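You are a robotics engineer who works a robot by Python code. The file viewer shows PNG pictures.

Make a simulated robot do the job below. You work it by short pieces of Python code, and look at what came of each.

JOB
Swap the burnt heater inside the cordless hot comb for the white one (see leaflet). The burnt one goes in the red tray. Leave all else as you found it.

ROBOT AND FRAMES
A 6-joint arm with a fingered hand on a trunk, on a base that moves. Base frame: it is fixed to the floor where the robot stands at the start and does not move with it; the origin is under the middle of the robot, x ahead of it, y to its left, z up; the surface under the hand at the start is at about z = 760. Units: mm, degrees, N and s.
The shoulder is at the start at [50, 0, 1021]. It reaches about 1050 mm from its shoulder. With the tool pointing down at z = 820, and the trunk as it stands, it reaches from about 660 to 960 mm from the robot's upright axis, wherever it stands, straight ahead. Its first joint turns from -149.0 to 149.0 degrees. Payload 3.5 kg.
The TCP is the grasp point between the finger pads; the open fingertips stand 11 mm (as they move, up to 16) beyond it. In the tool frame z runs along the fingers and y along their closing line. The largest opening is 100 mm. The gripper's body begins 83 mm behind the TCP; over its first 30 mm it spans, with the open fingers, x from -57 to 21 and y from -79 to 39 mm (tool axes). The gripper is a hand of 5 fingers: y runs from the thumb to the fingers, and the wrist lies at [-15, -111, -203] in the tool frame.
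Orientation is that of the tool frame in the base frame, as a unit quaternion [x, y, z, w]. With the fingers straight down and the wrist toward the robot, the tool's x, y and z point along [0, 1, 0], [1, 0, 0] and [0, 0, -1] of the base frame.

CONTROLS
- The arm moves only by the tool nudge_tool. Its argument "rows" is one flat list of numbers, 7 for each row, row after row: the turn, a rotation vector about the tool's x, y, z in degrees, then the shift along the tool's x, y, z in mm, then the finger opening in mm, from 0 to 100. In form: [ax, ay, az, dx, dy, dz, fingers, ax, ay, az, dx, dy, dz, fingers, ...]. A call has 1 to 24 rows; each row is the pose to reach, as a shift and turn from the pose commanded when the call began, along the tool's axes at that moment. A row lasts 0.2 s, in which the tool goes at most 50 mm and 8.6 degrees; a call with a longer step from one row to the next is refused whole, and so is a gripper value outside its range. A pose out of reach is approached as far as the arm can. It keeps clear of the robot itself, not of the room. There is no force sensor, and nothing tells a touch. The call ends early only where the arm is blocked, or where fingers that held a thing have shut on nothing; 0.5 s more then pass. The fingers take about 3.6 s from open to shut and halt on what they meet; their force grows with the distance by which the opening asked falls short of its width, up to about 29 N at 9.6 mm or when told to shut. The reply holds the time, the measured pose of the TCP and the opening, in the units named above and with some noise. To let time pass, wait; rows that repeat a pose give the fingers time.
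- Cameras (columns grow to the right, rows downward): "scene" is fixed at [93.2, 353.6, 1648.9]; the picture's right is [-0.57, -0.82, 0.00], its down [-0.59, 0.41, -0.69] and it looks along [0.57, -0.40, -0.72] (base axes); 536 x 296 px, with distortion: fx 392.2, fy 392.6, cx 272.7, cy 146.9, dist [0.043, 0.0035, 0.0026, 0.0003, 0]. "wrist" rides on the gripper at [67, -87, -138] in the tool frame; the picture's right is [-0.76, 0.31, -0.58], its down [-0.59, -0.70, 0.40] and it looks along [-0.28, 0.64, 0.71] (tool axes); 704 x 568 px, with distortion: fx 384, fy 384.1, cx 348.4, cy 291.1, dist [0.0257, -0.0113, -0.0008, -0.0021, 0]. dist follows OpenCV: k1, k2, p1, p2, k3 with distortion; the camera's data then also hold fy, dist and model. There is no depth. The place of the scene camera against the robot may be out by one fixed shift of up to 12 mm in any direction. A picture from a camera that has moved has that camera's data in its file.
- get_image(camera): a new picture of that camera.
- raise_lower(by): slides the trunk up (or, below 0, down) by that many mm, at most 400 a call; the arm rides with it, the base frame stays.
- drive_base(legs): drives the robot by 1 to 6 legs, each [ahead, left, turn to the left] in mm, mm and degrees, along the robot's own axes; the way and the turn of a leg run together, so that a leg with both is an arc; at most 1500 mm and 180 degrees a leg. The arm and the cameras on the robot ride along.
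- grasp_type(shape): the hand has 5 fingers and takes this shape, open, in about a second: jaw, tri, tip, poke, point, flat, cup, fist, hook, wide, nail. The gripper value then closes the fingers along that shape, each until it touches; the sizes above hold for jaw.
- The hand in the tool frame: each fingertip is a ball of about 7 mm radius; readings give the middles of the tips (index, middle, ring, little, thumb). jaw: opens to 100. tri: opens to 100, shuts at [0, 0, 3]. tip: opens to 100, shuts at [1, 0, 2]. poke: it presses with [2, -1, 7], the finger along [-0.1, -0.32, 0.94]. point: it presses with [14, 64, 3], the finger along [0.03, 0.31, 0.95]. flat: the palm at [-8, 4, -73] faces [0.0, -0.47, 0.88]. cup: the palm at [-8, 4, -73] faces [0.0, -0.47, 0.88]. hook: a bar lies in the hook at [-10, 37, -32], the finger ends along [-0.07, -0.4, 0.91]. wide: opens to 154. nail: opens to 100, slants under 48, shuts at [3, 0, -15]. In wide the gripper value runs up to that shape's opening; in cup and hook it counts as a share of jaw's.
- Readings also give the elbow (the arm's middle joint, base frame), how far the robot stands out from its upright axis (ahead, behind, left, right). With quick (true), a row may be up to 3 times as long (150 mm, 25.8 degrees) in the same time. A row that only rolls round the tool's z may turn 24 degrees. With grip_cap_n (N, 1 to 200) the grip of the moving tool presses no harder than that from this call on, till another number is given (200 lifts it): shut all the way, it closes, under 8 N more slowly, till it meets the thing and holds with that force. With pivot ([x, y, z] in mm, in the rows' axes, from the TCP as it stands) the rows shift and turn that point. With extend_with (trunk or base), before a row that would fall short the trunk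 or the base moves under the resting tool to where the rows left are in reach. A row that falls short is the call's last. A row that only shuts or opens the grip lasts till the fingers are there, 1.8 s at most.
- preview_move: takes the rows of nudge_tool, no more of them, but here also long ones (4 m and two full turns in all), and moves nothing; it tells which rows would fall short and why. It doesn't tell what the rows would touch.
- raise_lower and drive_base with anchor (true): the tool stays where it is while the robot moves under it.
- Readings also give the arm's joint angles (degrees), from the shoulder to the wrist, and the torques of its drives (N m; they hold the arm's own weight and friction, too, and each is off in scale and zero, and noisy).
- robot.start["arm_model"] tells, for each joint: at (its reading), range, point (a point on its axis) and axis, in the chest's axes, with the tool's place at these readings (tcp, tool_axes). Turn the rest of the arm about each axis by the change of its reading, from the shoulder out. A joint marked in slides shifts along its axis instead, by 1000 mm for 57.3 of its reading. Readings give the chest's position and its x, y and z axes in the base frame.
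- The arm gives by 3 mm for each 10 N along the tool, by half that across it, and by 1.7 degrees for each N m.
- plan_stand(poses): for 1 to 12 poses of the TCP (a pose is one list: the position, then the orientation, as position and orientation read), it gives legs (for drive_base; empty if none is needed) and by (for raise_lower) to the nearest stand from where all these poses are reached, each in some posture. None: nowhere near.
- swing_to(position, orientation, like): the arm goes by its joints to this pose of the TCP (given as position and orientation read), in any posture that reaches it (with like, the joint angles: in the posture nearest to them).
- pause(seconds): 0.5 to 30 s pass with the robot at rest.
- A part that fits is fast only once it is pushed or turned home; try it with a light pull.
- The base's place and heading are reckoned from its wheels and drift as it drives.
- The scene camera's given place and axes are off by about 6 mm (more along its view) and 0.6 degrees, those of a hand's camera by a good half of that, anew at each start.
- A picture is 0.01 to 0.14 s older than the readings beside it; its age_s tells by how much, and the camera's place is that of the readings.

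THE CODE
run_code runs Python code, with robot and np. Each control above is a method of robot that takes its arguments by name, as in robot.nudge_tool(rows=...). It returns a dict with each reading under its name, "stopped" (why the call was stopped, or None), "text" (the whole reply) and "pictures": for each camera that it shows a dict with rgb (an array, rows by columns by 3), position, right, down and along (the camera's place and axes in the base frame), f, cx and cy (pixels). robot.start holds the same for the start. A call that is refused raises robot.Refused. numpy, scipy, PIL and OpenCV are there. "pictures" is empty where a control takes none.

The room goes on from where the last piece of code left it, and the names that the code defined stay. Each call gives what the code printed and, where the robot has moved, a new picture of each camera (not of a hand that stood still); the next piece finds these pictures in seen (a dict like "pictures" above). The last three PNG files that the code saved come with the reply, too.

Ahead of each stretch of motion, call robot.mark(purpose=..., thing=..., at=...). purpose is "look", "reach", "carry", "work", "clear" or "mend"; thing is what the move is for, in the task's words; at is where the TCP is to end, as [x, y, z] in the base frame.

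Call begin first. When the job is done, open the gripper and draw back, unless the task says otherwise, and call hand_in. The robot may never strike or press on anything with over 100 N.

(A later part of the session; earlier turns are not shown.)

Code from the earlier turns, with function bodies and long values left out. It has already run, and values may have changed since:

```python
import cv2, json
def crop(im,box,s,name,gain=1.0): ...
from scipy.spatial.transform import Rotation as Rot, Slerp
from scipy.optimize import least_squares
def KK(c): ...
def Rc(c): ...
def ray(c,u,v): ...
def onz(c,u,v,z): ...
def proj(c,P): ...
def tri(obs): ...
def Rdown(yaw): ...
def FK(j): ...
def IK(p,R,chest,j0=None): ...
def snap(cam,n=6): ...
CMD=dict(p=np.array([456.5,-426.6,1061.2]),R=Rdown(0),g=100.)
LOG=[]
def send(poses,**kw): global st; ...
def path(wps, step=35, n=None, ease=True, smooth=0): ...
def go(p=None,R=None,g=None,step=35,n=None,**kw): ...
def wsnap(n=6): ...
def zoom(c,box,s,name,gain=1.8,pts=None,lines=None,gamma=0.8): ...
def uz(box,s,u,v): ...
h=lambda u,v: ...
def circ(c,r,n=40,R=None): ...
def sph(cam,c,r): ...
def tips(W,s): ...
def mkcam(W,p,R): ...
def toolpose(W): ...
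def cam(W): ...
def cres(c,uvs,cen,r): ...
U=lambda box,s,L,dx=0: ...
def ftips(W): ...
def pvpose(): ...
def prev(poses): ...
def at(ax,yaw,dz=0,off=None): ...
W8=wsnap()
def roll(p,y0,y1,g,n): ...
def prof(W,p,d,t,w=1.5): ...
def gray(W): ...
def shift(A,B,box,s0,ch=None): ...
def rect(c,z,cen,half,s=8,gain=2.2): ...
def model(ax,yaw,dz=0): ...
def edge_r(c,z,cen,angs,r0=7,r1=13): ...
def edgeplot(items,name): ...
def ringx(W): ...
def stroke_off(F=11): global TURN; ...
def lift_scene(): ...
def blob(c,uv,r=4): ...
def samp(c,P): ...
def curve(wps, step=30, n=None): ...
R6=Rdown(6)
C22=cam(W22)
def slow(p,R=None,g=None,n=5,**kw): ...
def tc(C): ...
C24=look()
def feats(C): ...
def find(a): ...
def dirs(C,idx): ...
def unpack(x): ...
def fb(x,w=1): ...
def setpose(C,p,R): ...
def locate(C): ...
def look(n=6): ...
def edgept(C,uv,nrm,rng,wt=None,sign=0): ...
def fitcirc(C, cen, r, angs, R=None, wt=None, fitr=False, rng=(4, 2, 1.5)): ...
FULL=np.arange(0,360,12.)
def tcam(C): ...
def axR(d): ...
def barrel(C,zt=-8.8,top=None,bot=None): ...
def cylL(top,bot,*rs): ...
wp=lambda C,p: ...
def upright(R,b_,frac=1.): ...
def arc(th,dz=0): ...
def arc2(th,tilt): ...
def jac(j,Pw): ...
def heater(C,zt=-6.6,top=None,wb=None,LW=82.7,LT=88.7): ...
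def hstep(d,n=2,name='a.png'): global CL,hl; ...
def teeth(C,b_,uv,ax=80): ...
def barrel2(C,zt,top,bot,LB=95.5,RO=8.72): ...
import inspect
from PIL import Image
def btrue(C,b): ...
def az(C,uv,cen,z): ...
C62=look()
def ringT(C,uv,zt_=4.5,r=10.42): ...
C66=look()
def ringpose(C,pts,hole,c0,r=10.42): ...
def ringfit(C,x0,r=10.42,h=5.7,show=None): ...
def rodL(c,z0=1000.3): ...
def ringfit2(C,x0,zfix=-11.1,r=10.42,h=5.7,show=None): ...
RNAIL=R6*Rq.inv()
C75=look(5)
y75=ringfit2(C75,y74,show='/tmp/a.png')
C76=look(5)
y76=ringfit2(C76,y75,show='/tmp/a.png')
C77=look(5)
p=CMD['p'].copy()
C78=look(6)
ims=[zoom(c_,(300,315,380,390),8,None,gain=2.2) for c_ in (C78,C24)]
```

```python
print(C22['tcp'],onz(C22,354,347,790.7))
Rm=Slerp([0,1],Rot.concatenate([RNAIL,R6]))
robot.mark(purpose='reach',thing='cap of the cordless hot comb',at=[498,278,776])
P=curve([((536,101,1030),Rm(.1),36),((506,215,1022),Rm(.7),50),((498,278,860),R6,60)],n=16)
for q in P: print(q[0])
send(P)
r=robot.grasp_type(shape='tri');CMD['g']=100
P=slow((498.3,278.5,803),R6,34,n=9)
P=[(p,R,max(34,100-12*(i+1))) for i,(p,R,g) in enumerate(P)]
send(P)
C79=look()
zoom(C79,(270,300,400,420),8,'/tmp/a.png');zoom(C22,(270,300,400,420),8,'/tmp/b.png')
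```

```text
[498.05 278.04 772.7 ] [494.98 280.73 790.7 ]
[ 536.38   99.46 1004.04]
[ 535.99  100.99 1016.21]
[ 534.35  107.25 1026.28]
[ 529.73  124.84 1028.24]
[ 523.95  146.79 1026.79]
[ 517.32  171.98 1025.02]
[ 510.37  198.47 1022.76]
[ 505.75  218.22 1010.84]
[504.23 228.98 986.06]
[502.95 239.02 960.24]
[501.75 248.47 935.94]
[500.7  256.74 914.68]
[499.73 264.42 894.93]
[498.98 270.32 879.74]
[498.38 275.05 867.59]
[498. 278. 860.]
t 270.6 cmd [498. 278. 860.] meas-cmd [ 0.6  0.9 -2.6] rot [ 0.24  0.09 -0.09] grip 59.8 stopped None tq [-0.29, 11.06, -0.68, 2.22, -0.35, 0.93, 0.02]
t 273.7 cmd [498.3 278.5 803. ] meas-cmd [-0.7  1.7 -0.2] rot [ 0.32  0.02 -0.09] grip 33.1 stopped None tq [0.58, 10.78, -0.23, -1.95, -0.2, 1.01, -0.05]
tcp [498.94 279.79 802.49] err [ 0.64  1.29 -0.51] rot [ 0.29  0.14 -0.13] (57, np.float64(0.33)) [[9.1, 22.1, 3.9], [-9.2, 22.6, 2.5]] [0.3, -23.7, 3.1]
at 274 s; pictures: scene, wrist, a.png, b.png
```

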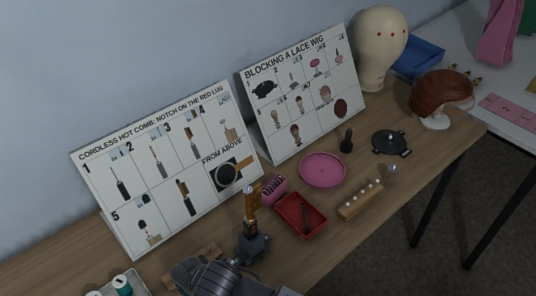

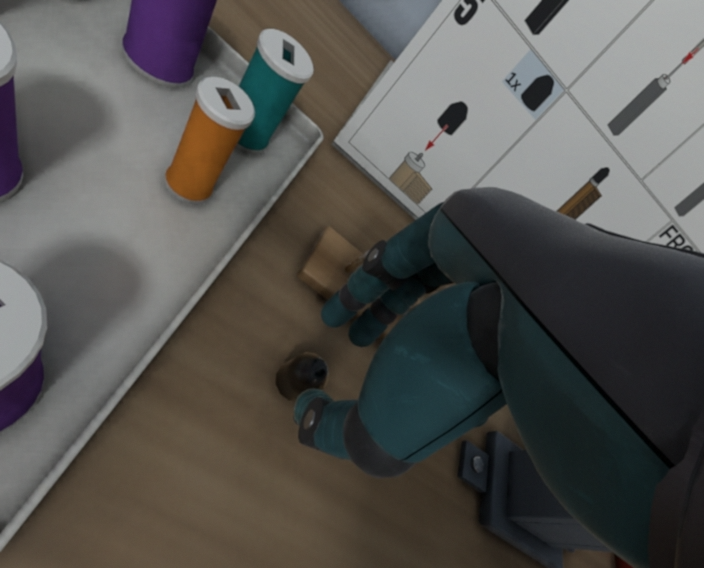

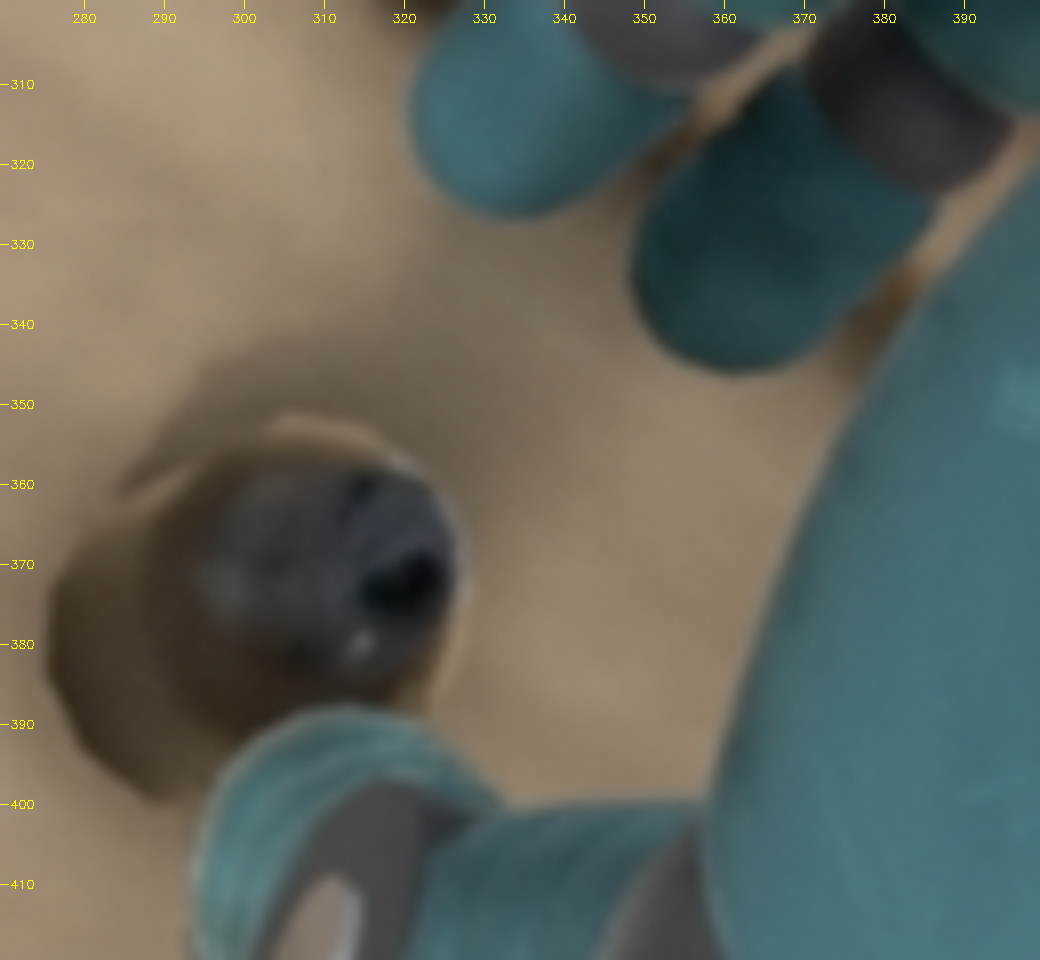

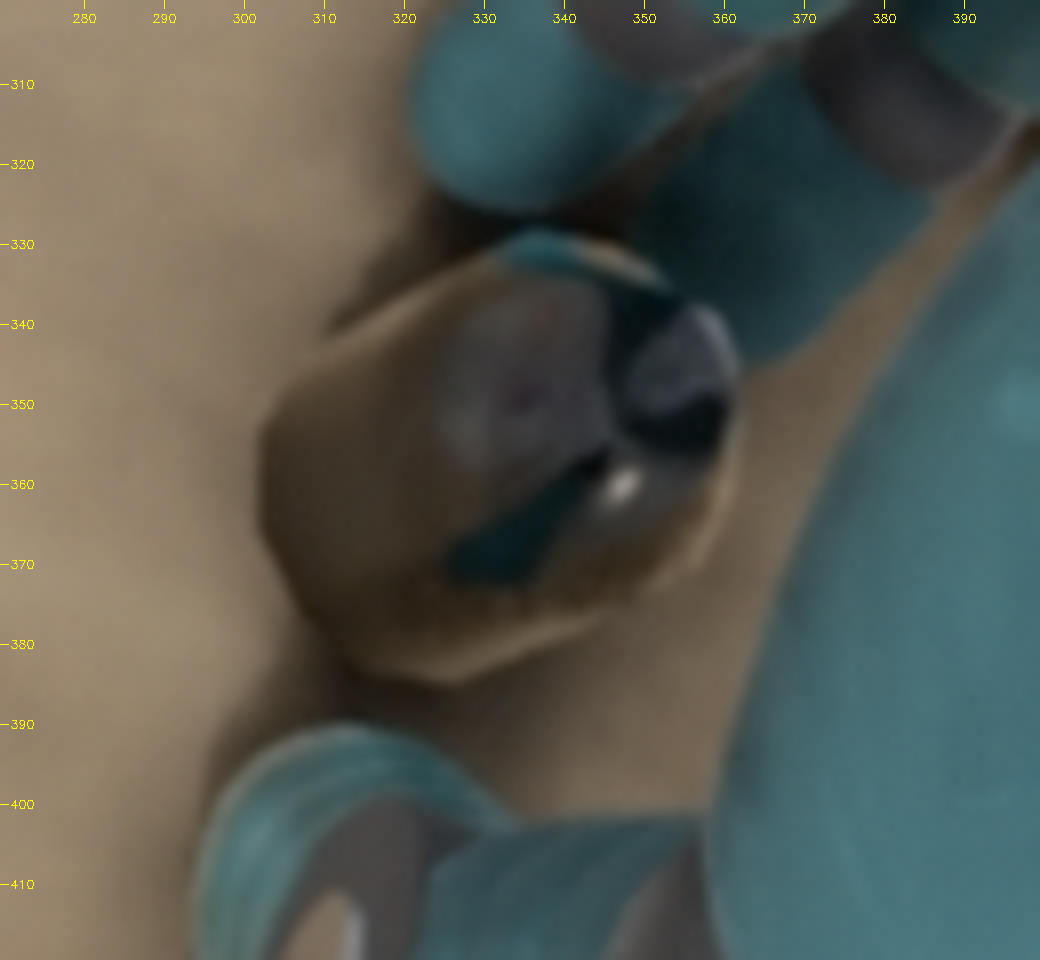

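```python
for C in (C79,C22,C62,C66):
    A=np.arange(-80,81,5.) if C is not C79 else np.arange(-80,45,5.)
    print(fitcirc(C,[497.5,279.5,762.7],9.65,A,wt=(1,1,1)),fitcirc(C,[497.5,279.5,762.7],9.65,A,wt=(1,1,1),fitr=True))
cb=fitcirc(C79,[497.5,279.5,762.7],9.65,np.arange(-80,45,5.),wt=(1,1,1))[0]
def capL(c,R=None):
    n=np.array([0,0,1.]) if R is None else R.apply([0,0,1])
    return [circ(c,9.65,R=R),circ(c+n*17,9.65,R=R),circ(c+n*25.5,3.7,R=R)]
ims=[zoom(C79,(265,335,345,410),8,None,lines=capL(cb)),zoom(C22,(292,320,372,395),8,None,lines=capL(cb))]
Image.fromarray(np.hstack(ims)).save('/tmp/a.png')
for c,r in LOG:
    if 100<r['t']<134: print(r['t'],c['p'],c['g'],r['gripper_width'],r['fingertips'][0],r['fingertips'][1],r['fingertips'][4])
```

```text
(array([496.61, 280.42, 762.7 ]), 9.65, np.float64(0.0575171671545327)) (array([496.63, 280.41, 762.7 ]), np.float64(9.669023942324097), np.float64(0.059550002614662034))
(array([496.73, 280.97, 762.7 ]), 9.65, np.float64(0.1600357053931578)) (array([495.73, 281.55, 762.7 ]), np.float64(8.690291856613207), np.float64(0.14503277834854167))
(array([496.16, 279.74, 762.7 ]), 9.65, np.float64(0.10038176040395008)) (array([496.37, 279.73, 762.7 ]), np.float64(9.821637446000876), np.float64(0.08643605288662926))
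(array([496.11, 279.69, 762.7 ]), 9.65, np.float64(0.0933178075513883)) (array([496.34, 279.63, 762.7 ]), np.float64(9.839974848183044), np.float64(0.09926492409859833))
101.8 [ 533.85  100.11 1018.27] 0 15.7 [9.9, 13.8, 3.1] [-9.6, 11.2, 4.0] [-0.2, -15.6, 2.2]
105.6 [ 533.85  100.11 1024.27] 0 10.3 [7.9, 12.5, 3.5] [-8.0, 9.4, 4.3] [1.1, -15.8, 3.6]
111.3 [ 533.85  100.11 1018.54] 0 15.2 [8.2, 13.1, 3.2] [-9.8, 12.8, 3.8] [1.5, -14.6, 3.0]
115.0 [ 533.85  100.11 1024.54] 0 11.0 [8.0, 12.1, 2.6] [-9.8, 12.8, 3.8] [-0.4, -15.0, 3.7]
121.0 [ 533.85  100.11 1018.81] 0 10.4 [9.6, 14.7, 3.5] [-8.0, 11.2, 3.8] [-0.4, -15.0, 3.7]
124.7 [ 533.85  100.11 1024.81] 0 9.1 [9.6, 14.7, 3.5] [-8.4, 10.6, 4.6] [0.0, -13.5, 3.1]
128.2 [505. 280. 812.] 0.0 9.9 [9.6, 14.7, 3.5] [-8.4, 10.6, 4.6] [0.0, -14.8, 3.5]
129.5 [498.  279.  772.5] 0 9.9 [9.6, 14.7, 3.5] [-8.4, 10.6, 4.6] [0.0, -14.8, 3.5]
131.4 [498.  279.  771.3] 32 32.1 [9.2, 22.6, 3.8] [-9.3, 22.4, 4.4] [-0.1, -24.9, 2.6]
at 274 s; pictures: a.png
```

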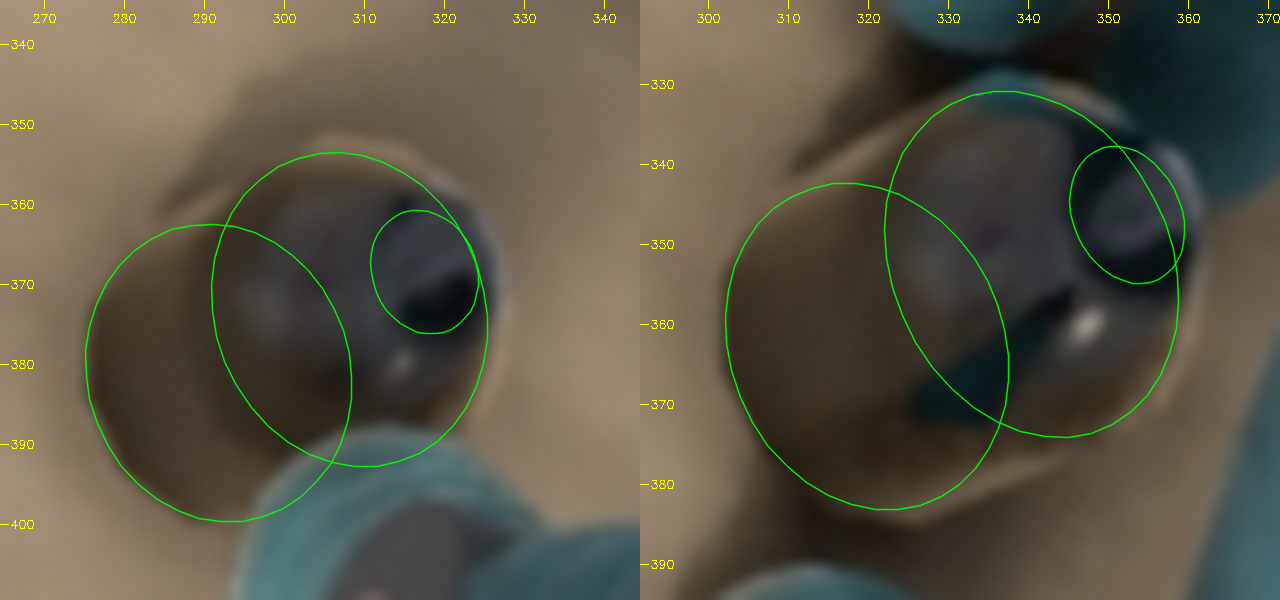

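```python
p=np.array([497.5,279.4,776.3])
send(slow(p,R6,31,n=6))
C80=look()
cb=fitcirc(C80,cb,9.65,np.arange(-80,45,5.),wt=(1,1,1))[0];ct=C80['R'].inv().apply(cb-C80['tcp']);print(cb,ct)
assert np.hypot(ct[0]-.2,ct[1]+1.3)<2
send([(p,R6,0)],grip_cap_n=11)
C81=look()
ims=[zoom(c_,(285,315,375,405),8,None,lines=capL(cb)) for c_ in (C80,C81)]
Image.fromarray(np.hstack(ims)).save('/tmp/a.png')
```

```text
t 275.3 cmd [497.5 279.4 776.3] meas-cmd [ 1.7  0.7 -0.5] rot [ 0.32  0.02 -0.09] grip 30.4 stopped None tq [-0.14, 10.64, 0.36, -2.64, -0.28, 1.1, 0.05]
tcp [500.05 280.1  775.7 ] err [ 2.55  0.7  -0.6 ] rot [ 0.23  0.04 -0.19] (30, np.float64(0.29)) [[9.1, 22.1, 3.9], [-9.5, 22.6, 4.2]] [0.3, -23.6, 3.7]
[496.54 280.66 762.7 ] [ 0.85 -3.43 13.01]
Traceback (most recent call last):
  File "code118", line 5, in <module>
    assert np.hypot(ct[0]-.2,ct[1]+1.3)<2
           ^^^^^^^^^^^^^^^^^^^^^^^^^^^^^^
AssertionError
at 275 s; pictures: scene, wrist
```

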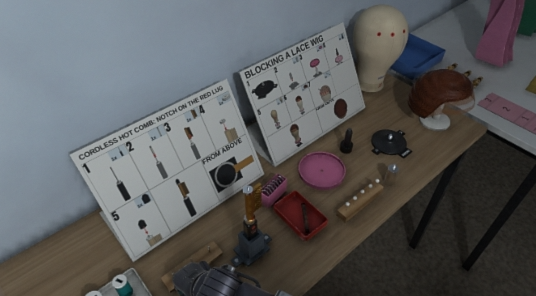

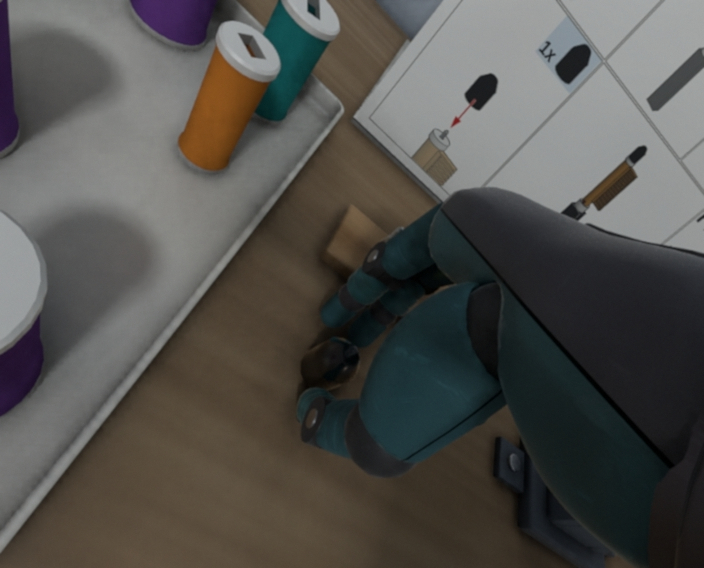

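```python
p=CMD['p']+[-1.8,.3,0]
send([(p,R6,27),(p,R6,0)],grip_cap_n=11)
C81=look()
ims=[zoom(c_,(285,315,375,405),8,None,lines=capL(cb)) for c_ in (C80,C81)]
Image.fromarray(np.hstack(ims)).save('/tmp/a.png')
```

```text
t 277.2 cmd [495.7 279.7 776.3] meas-cmd [ 2.4  1.8 -1.8] rot [ 0.32  0.02 -0.09] grip 15.7 stopped None tq [-0.6, 10.47, -0.32, -3.18, -0.33, 1.01, -0.05]
tcp [498.21 280.64 775.2 ] err [ 2.51  0.94 -1.1 ] rot [ 0.27  0.02 -0.15] (37, np.float64(0.31)) [[9.0, 12.5, 3.1], [-8.5, 13.3, 4.3]] [1.0, -14.5, 2.0]
at 277 s; pictures: scene, wrist, a.png
```

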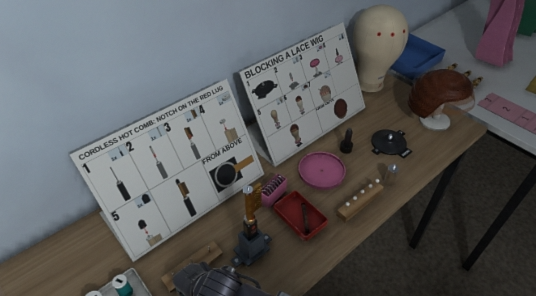

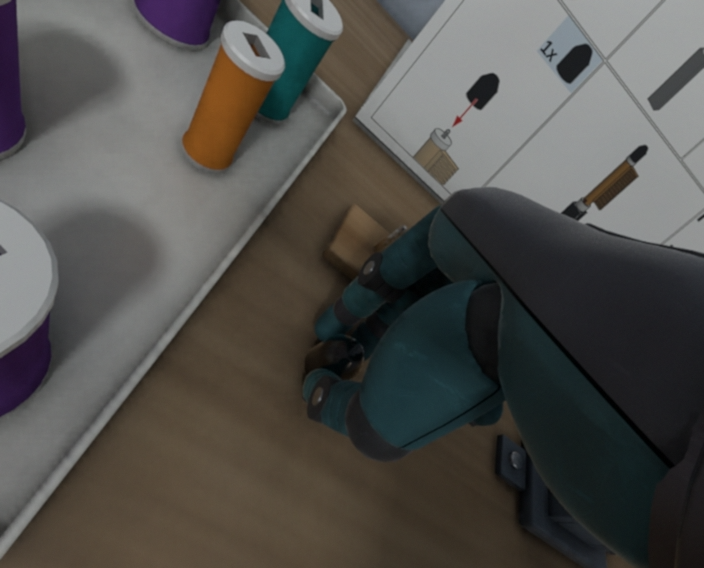

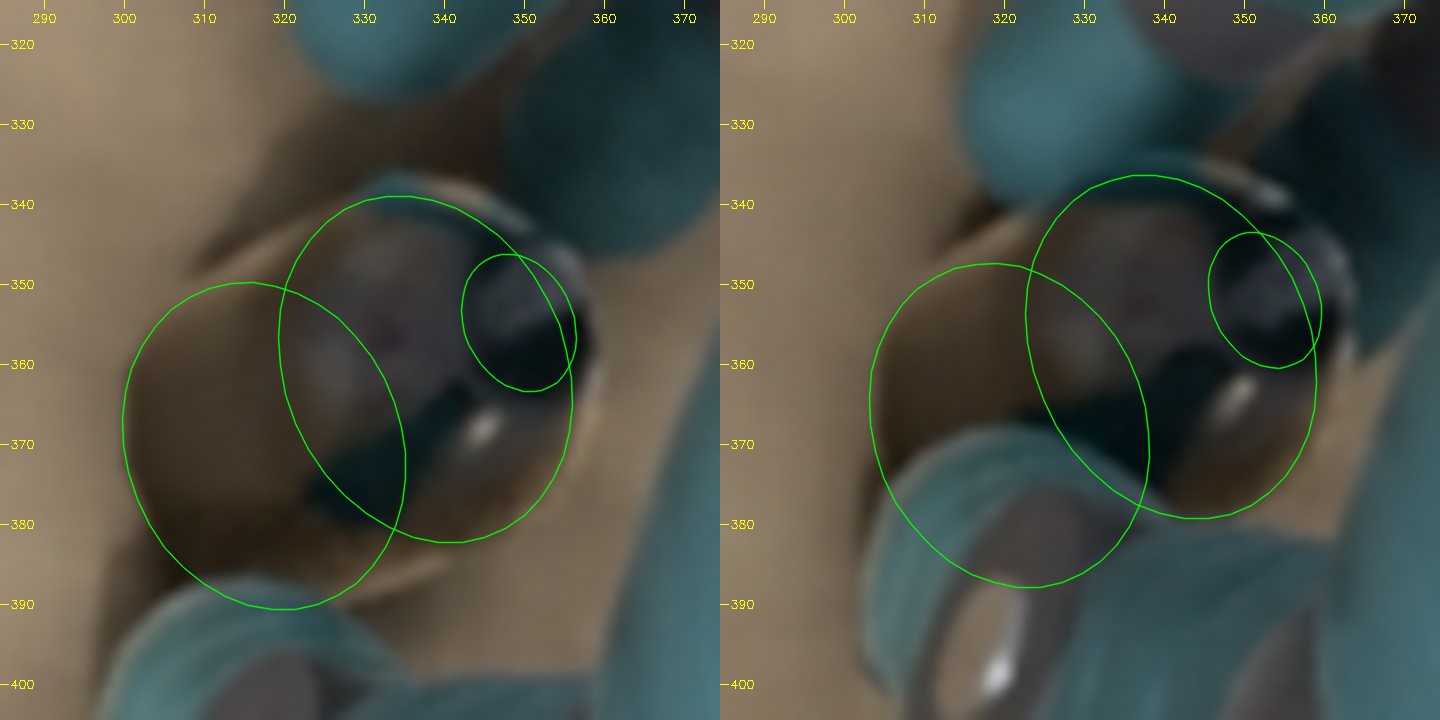

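```python
robot.mark(purpose='carry',thing='cap of the cordless hot comb (back onto the rod)',at=[535,100.7,1021])
P=curve([((496,279,830),Rdown(8),0),((510,205,1040),Rdown(48),0),((534.5,101,1037),Rdown(62),0)],n=20)
for q in P: print(q[0])
prev(P)
send(P)
C82=look()
rc=fitcirc(C82,[535.1,100.13,1006],10.42,FULL,rng=(4,2,1));print(rc)
print(shift(C81,C82,(300,335,365,372),(0,0)))
zoom(C82,(270,320,380,410),10,'/tmp/a.png',lines=[circ([535.1,100.13,1006],10.42)])
```

```text
[495.74 279.6  783.97]
[495.8  279.47 793.56]
[495.89 279.21 808.9 ]
[496.16 278.06 825.99]
[497.   273.72 844.42]
[498.29 266.9  864.32]
[499.85 258.63 887.8 ]
[501.42 250.36 911.27]
[502.98 242.09 934.75]
[504.67 233.18 960.03]
[506.35 224.27 985.31]
[ 507.92  215.99 1008.78]
[ 509.78  206.6  1030.56]
[ 513.91  188.44 1039.1 ]
[ 518.67  168.2  1038.94]
[ 523.07  149.53 1038.4 ]
[ 527.02  132.73 1037.92]
[ 530.54  117.8  1037.48]
[ 532.74  108.47 1037.22]
[ 534.5  101.  1037. ]
t 281.6 cmd [ 534.5  101.  1037. ] meas-cmd [ 1.6 -0.1 -0.8] rot [-0.06  0.25 -0.24] grip 15.3 stopped None tq [-0.13, 10.42, -1.03, 12.83, 0.88, 0.71, 0.05]
tcp [ 536.17  101.49 1036.67] err [ 1.67  0.49 -0.33] rot [ 0.03  0.16 -0.29] (67, np.float64(0.3)) [[8.4, 13.3, 3.0], [-10.0, 13.4, 3.4]] [-0.6, -14.4, 2.0]
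(array([ 535.12,  100.28, 1006.  ]), 10.42, np.float64(0.10168792182206499))
(array([1.05, 0.55]), np.float64(9.35833440545086))
at 282 s; pictures: scene, wrist, a.png
```

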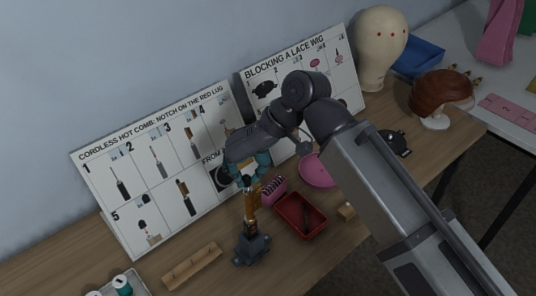

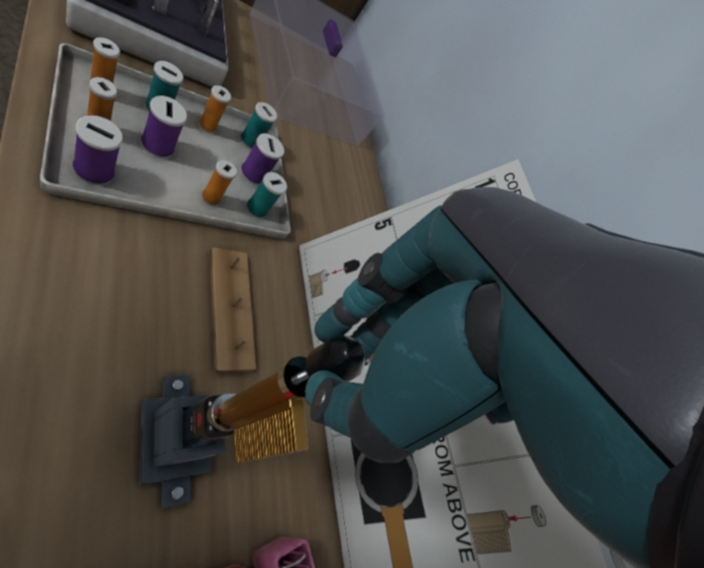

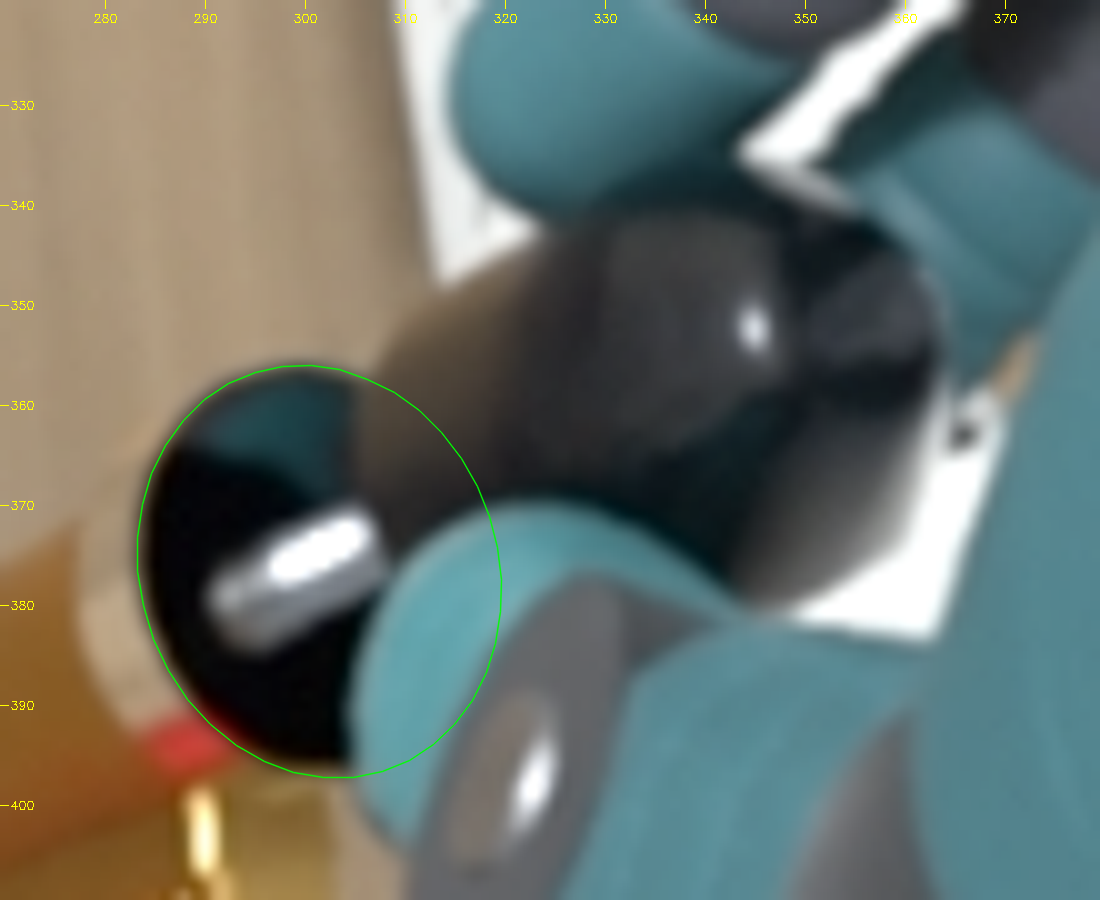

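```python
def capfit(C,pts,z,r=None):
    T=tcam(C);Q=np.array([onz(T,*q,z)[:2] for q in pts])
    s=least_squares(lambda x:np.linalg.norm(Q-x[:2],axis=1)-(r or x[2]),[0,0,10]);print(s.x,s.fun);return np.r_[s.x[:2],z]
k80=capfit(C80,[(309,349),(302.5,357),(300,365),(300.8,374),(305,383),(312,389.5),(326,389.5)],13.0)
k82=capfit(C82,[(313.5,348.0),(308,353.3),(304.8,361),(305.2,368)],12.5,10.0)
def capT(c): return [circ(c,10.0),circ(c-[0,0,17.5],10.0),circ(c-[0,0,26.8],3.7)]
print(wp(C82,k82))
ims=[zoom(tcam(C80),(285,325,370,400),8,None,lines=capT(k80)),zoom(tcam(C82),(285,325,370,400),8,None,lines=capT(k82))]
ims2=[zoom(C82,(280,358,322,395),16,None,lines=rodL((535.1,100.2),1000)),zoom(C78,(322,330,364,367),16,None,lines=rodL((535.1,100.2),1000))]
Image.fromarray(np.hstack(ims)).save('/tmp/a.png');Image.fromarray(np.hstack(ims2)).save('/tmp/b.png')
```

```text
[ 0.67 -2.91 10.16] [ 0.3  -0.27 -0.15 -0.06  0.12  0.31 -0.26]
[-0.8  -0.82 10.  ] [ 0.01 -0.06  0.12 -0.07]
[ 536.45  100.39 1024.16]
at 282 s; pictures: a.png, b.png
```

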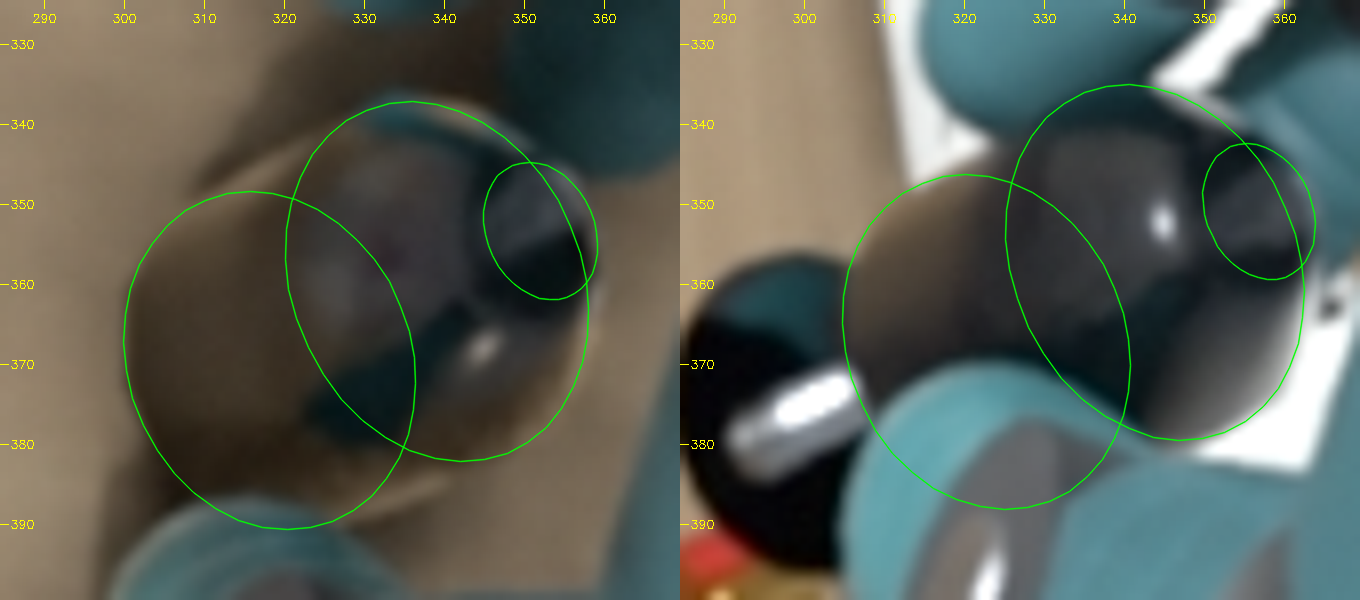

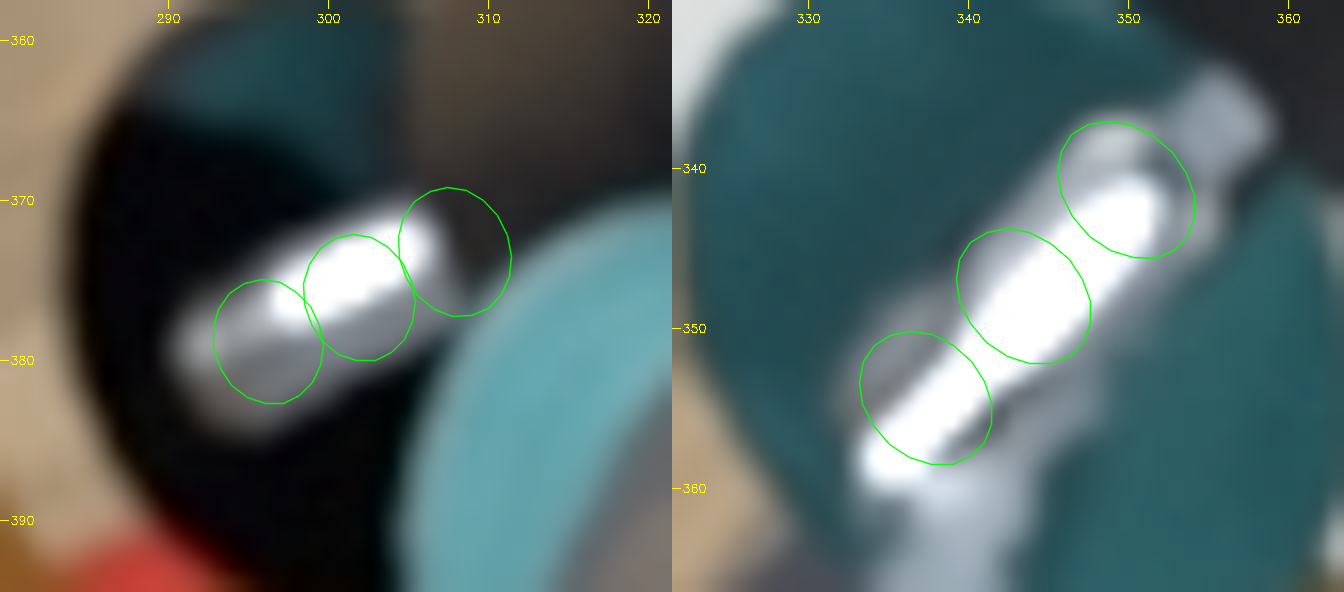

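```python
k82=np.array([-.95,-.75,12.5])
p=CMD['p']+[-1.5,-.2,-9.8]
send(slow(p,Rdown(62),0,n=5))
C83=look()
AR=np.arange(-75,55,5.)
def ringrel(C):
    rc=fitcirc(C,[535.1,100.2,1006],10.42,AR,rng=(4,2,1),wt=(1,1,1));t_=C['R'].inv().apply(rc[0]-C['tcp']);print('ring',rc,'in tool',t_);return t_
ringrel(C82);t83=ringrel(C83);print(wp(C83,k82),shift(C82,C83,(335,335,365,372),(0,0)))
zoom(C83,(270,320,380,410),10,'/tmp/a.png',lines=[circ([535.1,100.2,1006],10.42)])
```

```text
t 282.9 cmd [ 533.   100.8 1027.2] meas-cmd [0.  0.1 0.1] rot [-0.06  0.25 -0.35] grip 15.1 stopped None tq [-0.85, 10.91, -0.47, 12.39, 0.97, 0.68, 0.01]
tcp [ 533.89  101.5  1026.4 ] err [ 0.89  0.7  -0.8 ] rot [ 0.01  0.18 -0.35] (75, np.float64(0.22)) [[9.5, 11.7, 3.7], [-10.0, 13.4, 3.4]] [-0.6, -14.4, 2.0]
ring (array([ 535.13,  100.31, 1006.  ]), 10.42, np.float64(0.04317954110781397)) in tool [ 0.27 -1.5  30.67]
ring (array([ 535.4 ,  100.43, 1006.  ]), 10.42, np.float64(0.05518592618890228)) in tool [-1.9  -0.2  20.39]
[ 534.33  100.4  1013.9 ] (array([-0.05,  0.15]), np.float64(2.6804401340806625))
at 283 s; pictures: scene, wrist, a.png
```

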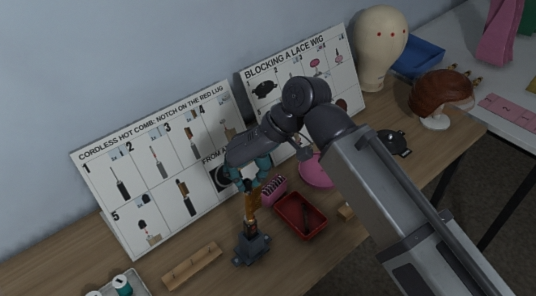

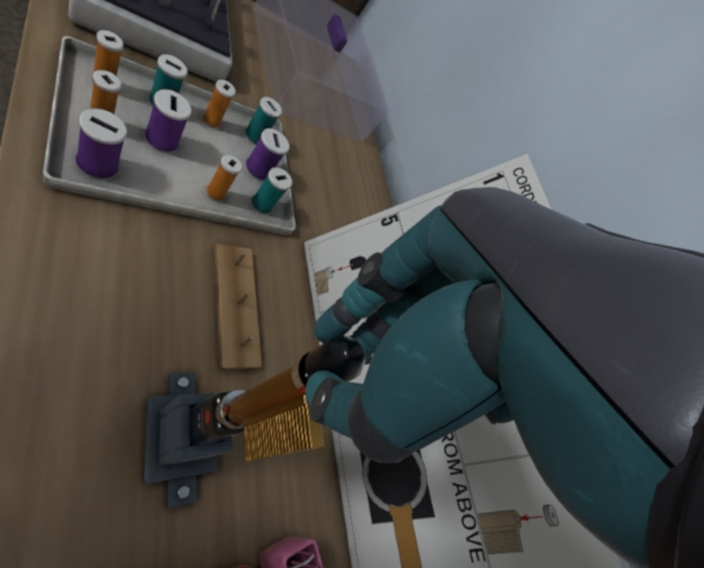

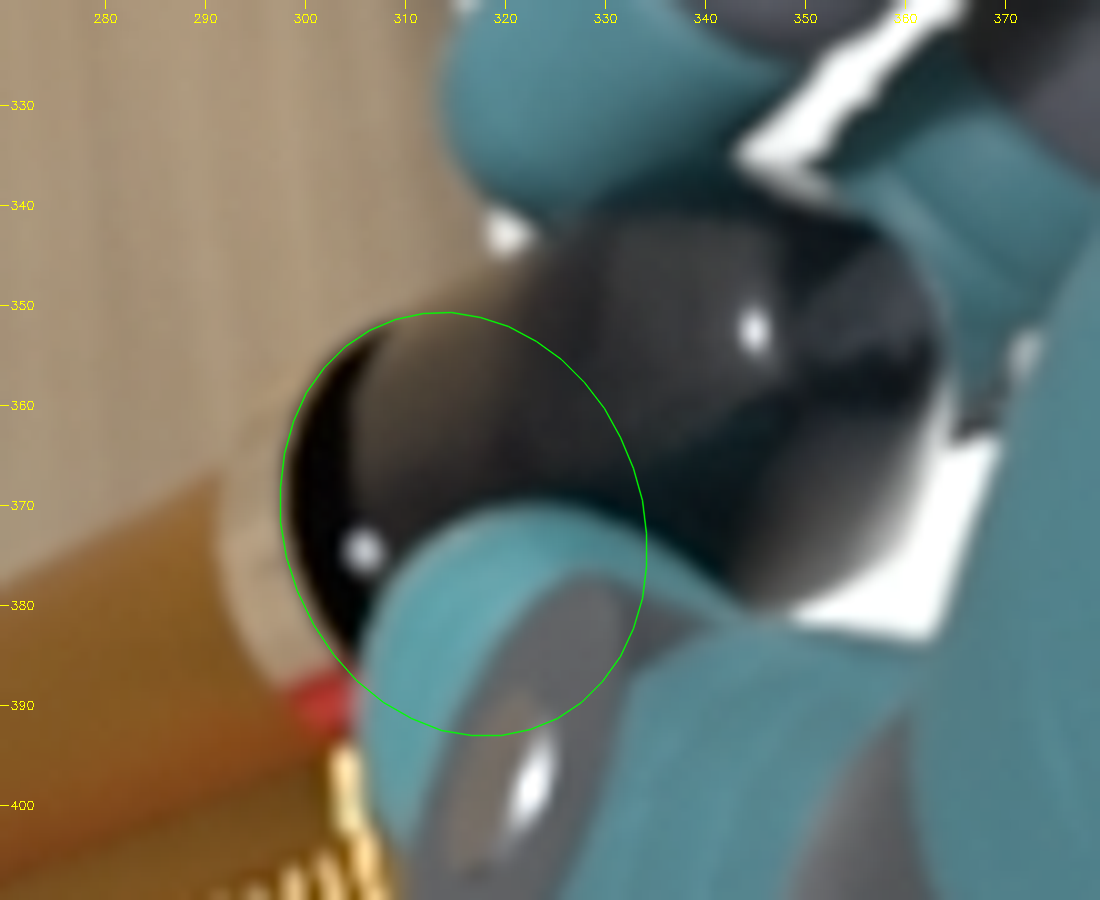

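```python
p=CMD['p'].copy();R62=Rdown(62)
send([(p+[.9,-.05,-d],R62,0) for d in (0,.6,1.5,2.8,4,5)])
C84=look();t84=ringrel(C84);print(wp(C84,k82),shift(C83,C84,(335,335,365,372),(0,0)))
ims=[zoom(c_,(285,320,375,400),7,None) for c_ in (C84,W8)]
Image.fromarray(np.hstack(ims)).save('/tmp/a.png')
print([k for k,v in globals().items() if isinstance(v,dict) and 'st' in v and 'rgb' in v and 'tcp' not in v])
```

```text
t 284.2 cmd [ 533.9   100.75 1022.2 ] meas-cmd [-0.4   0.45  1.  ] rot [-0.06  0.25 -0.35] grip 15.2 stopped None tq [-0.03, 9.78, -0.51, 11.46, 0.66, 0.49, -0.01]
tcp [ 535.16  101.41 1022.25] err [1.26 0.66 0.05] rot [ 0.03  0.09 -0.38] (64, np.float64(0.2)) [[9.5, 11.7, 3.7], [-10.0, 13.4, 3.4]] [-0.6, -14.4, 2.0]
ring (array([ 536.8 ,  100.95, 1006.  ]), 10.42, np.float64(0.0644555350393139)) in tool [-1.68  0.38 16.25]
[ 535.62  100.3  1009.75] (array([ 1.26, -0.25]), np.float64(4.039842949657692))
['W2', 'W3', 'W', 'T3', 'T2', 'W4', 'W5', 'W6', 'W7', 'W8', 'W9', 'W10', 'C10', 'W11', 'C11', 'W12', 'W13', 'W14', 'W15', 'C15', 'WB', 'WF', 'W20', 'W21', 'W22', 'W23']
at 284 s; pictures: scene, wrist, a.png
```

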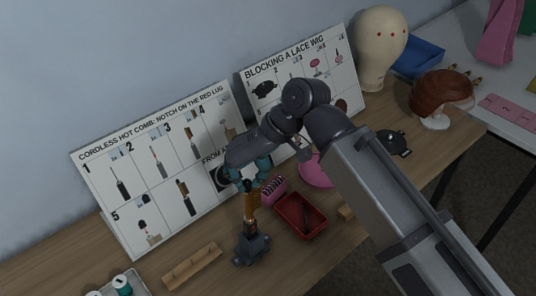

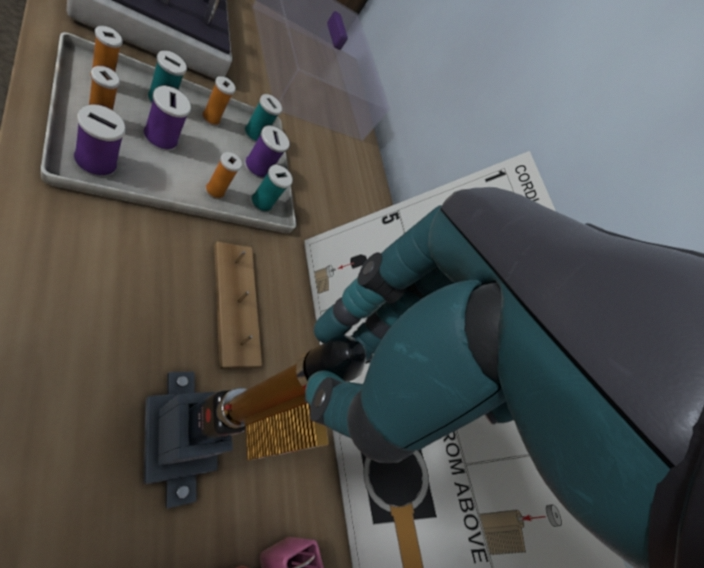

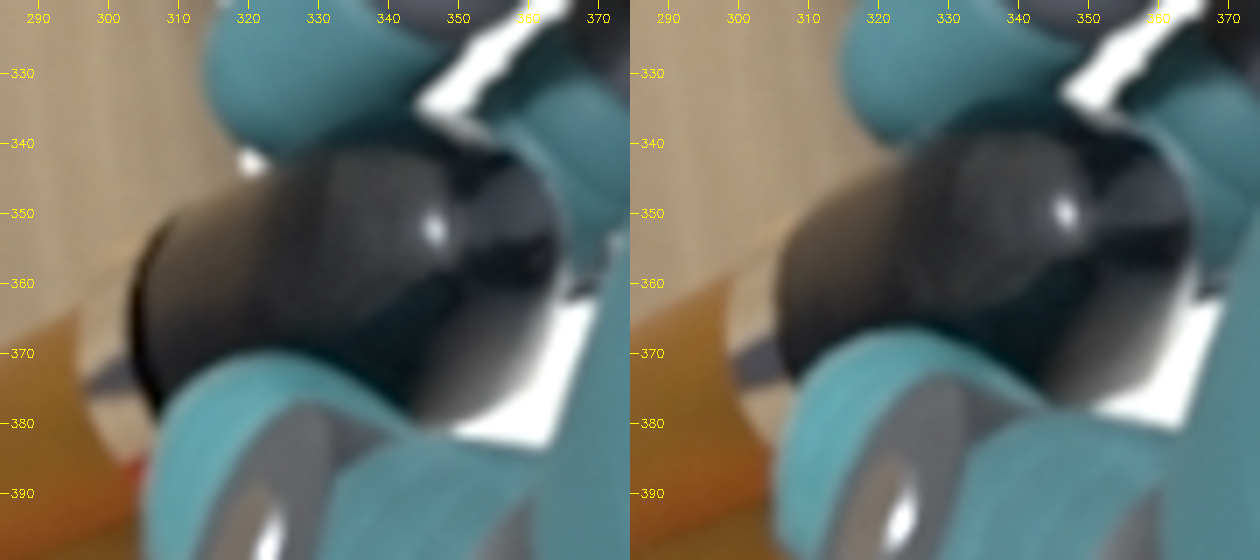

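```python
def gap(W):
    tip=shift(W8,W,(355,342,368,358),(-1,0))[0];return round(float(tip[0]-(ringx(W)-ringx(W8))*.93),2),tip
print('gap',gap(C84))
pc=np.array([533.7,100.2,1021.3])
robot.mark(purpose='work',thing='cap of the cordless hot comb (screw on)',at=list(pc))
r=send(roll(pc,62,-88,0,14));TIGHT=150;print(r['fingertips'])
WA=wsnap(6)
zoom(WA,(270,310,390,410),8,'/tmp/a.png')
```

```text
gap (1.83, array([-0.36,  1.25]))
t 287.4 cmd [ 533.7  100.2 1021.3] meas-cmd [-0.2  0.4 -0.4] rot [ 0.11  0.   -0.05] grip 15.7 stopped None tq [0.17, 10.65, 0.21, 8.75, -0.34, -0.38, -0.04]
[[9.5, 11.7, 3.7], [-10.0, 13.4, 3.4], [-23.4, -19.1, -55.3], [-32.0, -16.9, -62.9], [-0.2, -15.3, 2.2]]
at 287 s; pictures: scene, wrist, a.png
```

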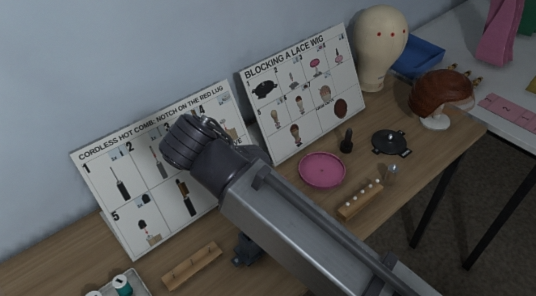

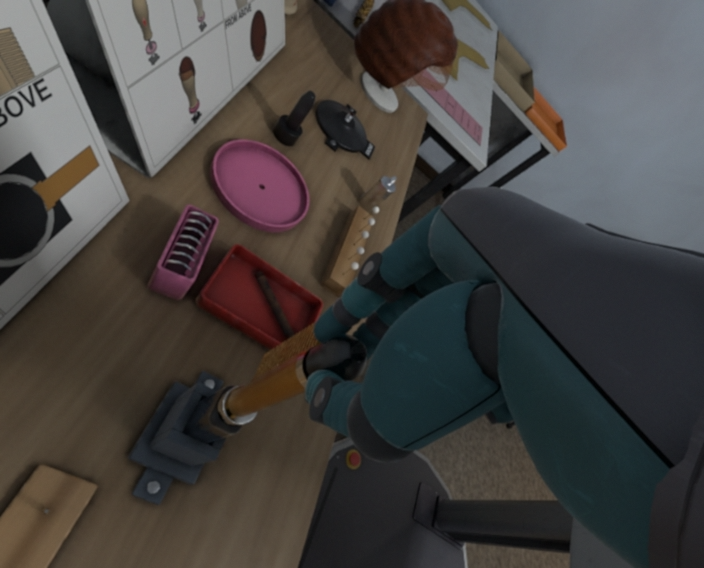

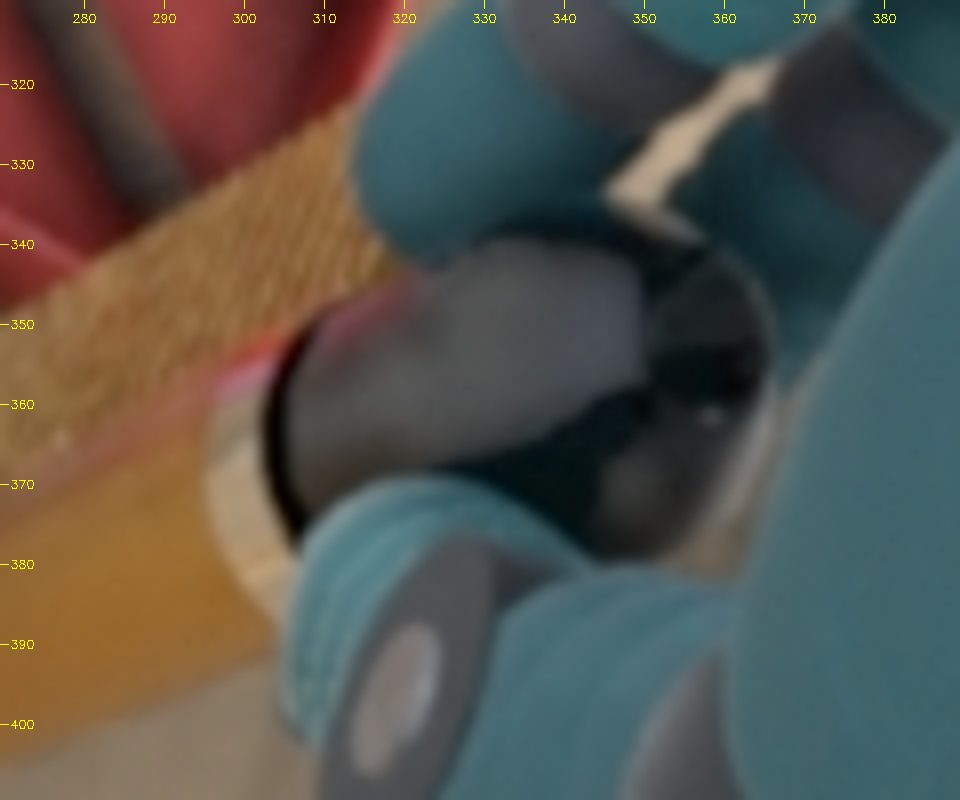

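```python
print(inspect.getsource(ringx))
names=['W8','W9','W10','W11','W12','W13','W14','W15','WB','WF','W20','W21','W22','W23','W']
ims=[]
for n_ in names:
    w=globals()[n_];yaw=np.degrees(np.arctan2(*w['cmd']['R'].apply([0,1,0])[1::-1]))
    print(n_,w['st']['t'],round(yaw),w['cmd']['p'],w['cmd']['g'],gap(w) if abs(yaw-62)<1 else '')
    if abs(yaw-62)<1: im=zoom(w,(288,325,372,390),4,None);cv2.putText(im,n_,(250,240),0,.7,(255,0,0),2);ims.append(im)
ims.append(zoom(C84,(288,325,372,390),4,None))
while len(ims)%4: ims.append(ims[-1]*0)
Image.fromarray(np.vstack([np.hstack(ims[i:i+4]) for i in range(0,len(ims),4)])).save('/tmp/a.png')
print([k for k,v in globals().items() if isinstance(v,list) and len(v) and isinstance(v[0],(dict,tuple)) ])
```

```text
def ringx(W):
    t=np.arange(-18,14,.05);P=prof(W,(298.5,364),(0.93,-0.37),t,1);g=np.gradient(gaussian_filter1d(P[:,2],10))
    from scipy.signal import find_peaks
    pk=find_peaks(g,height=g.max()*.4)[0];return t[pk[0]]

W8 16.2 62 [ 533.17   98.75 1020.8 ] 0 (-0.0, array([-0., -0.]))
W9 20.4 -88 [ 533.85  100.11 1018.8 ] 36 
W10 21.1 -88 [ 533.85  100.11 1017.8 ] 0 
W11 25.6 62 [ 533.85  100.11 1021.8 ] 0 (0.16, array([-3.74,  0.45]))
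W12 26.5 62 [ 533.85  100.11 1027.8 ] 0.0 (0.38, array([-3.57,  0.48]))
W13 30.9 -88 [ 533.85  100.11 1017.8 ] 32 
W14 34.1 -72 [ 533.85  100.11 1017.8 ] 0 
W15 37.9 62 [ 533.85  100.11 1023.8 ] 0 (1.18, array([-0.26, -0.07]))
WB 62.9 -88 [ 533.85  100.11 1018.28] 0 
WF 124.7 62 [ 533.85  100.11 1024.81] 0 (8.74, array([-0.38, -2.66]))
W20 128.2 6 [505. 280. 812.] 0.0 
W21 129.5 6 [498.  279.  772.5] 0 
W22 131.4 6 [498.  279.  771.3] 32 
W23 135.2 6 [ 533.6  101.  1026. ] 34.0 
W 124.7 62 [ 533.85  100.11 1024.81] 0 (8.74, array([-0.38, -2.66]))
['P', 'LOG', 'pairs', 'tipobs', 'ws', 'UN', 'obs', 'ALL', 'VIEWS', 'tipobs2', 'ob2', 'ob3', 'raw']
at 287 s; pictures: a.png
```

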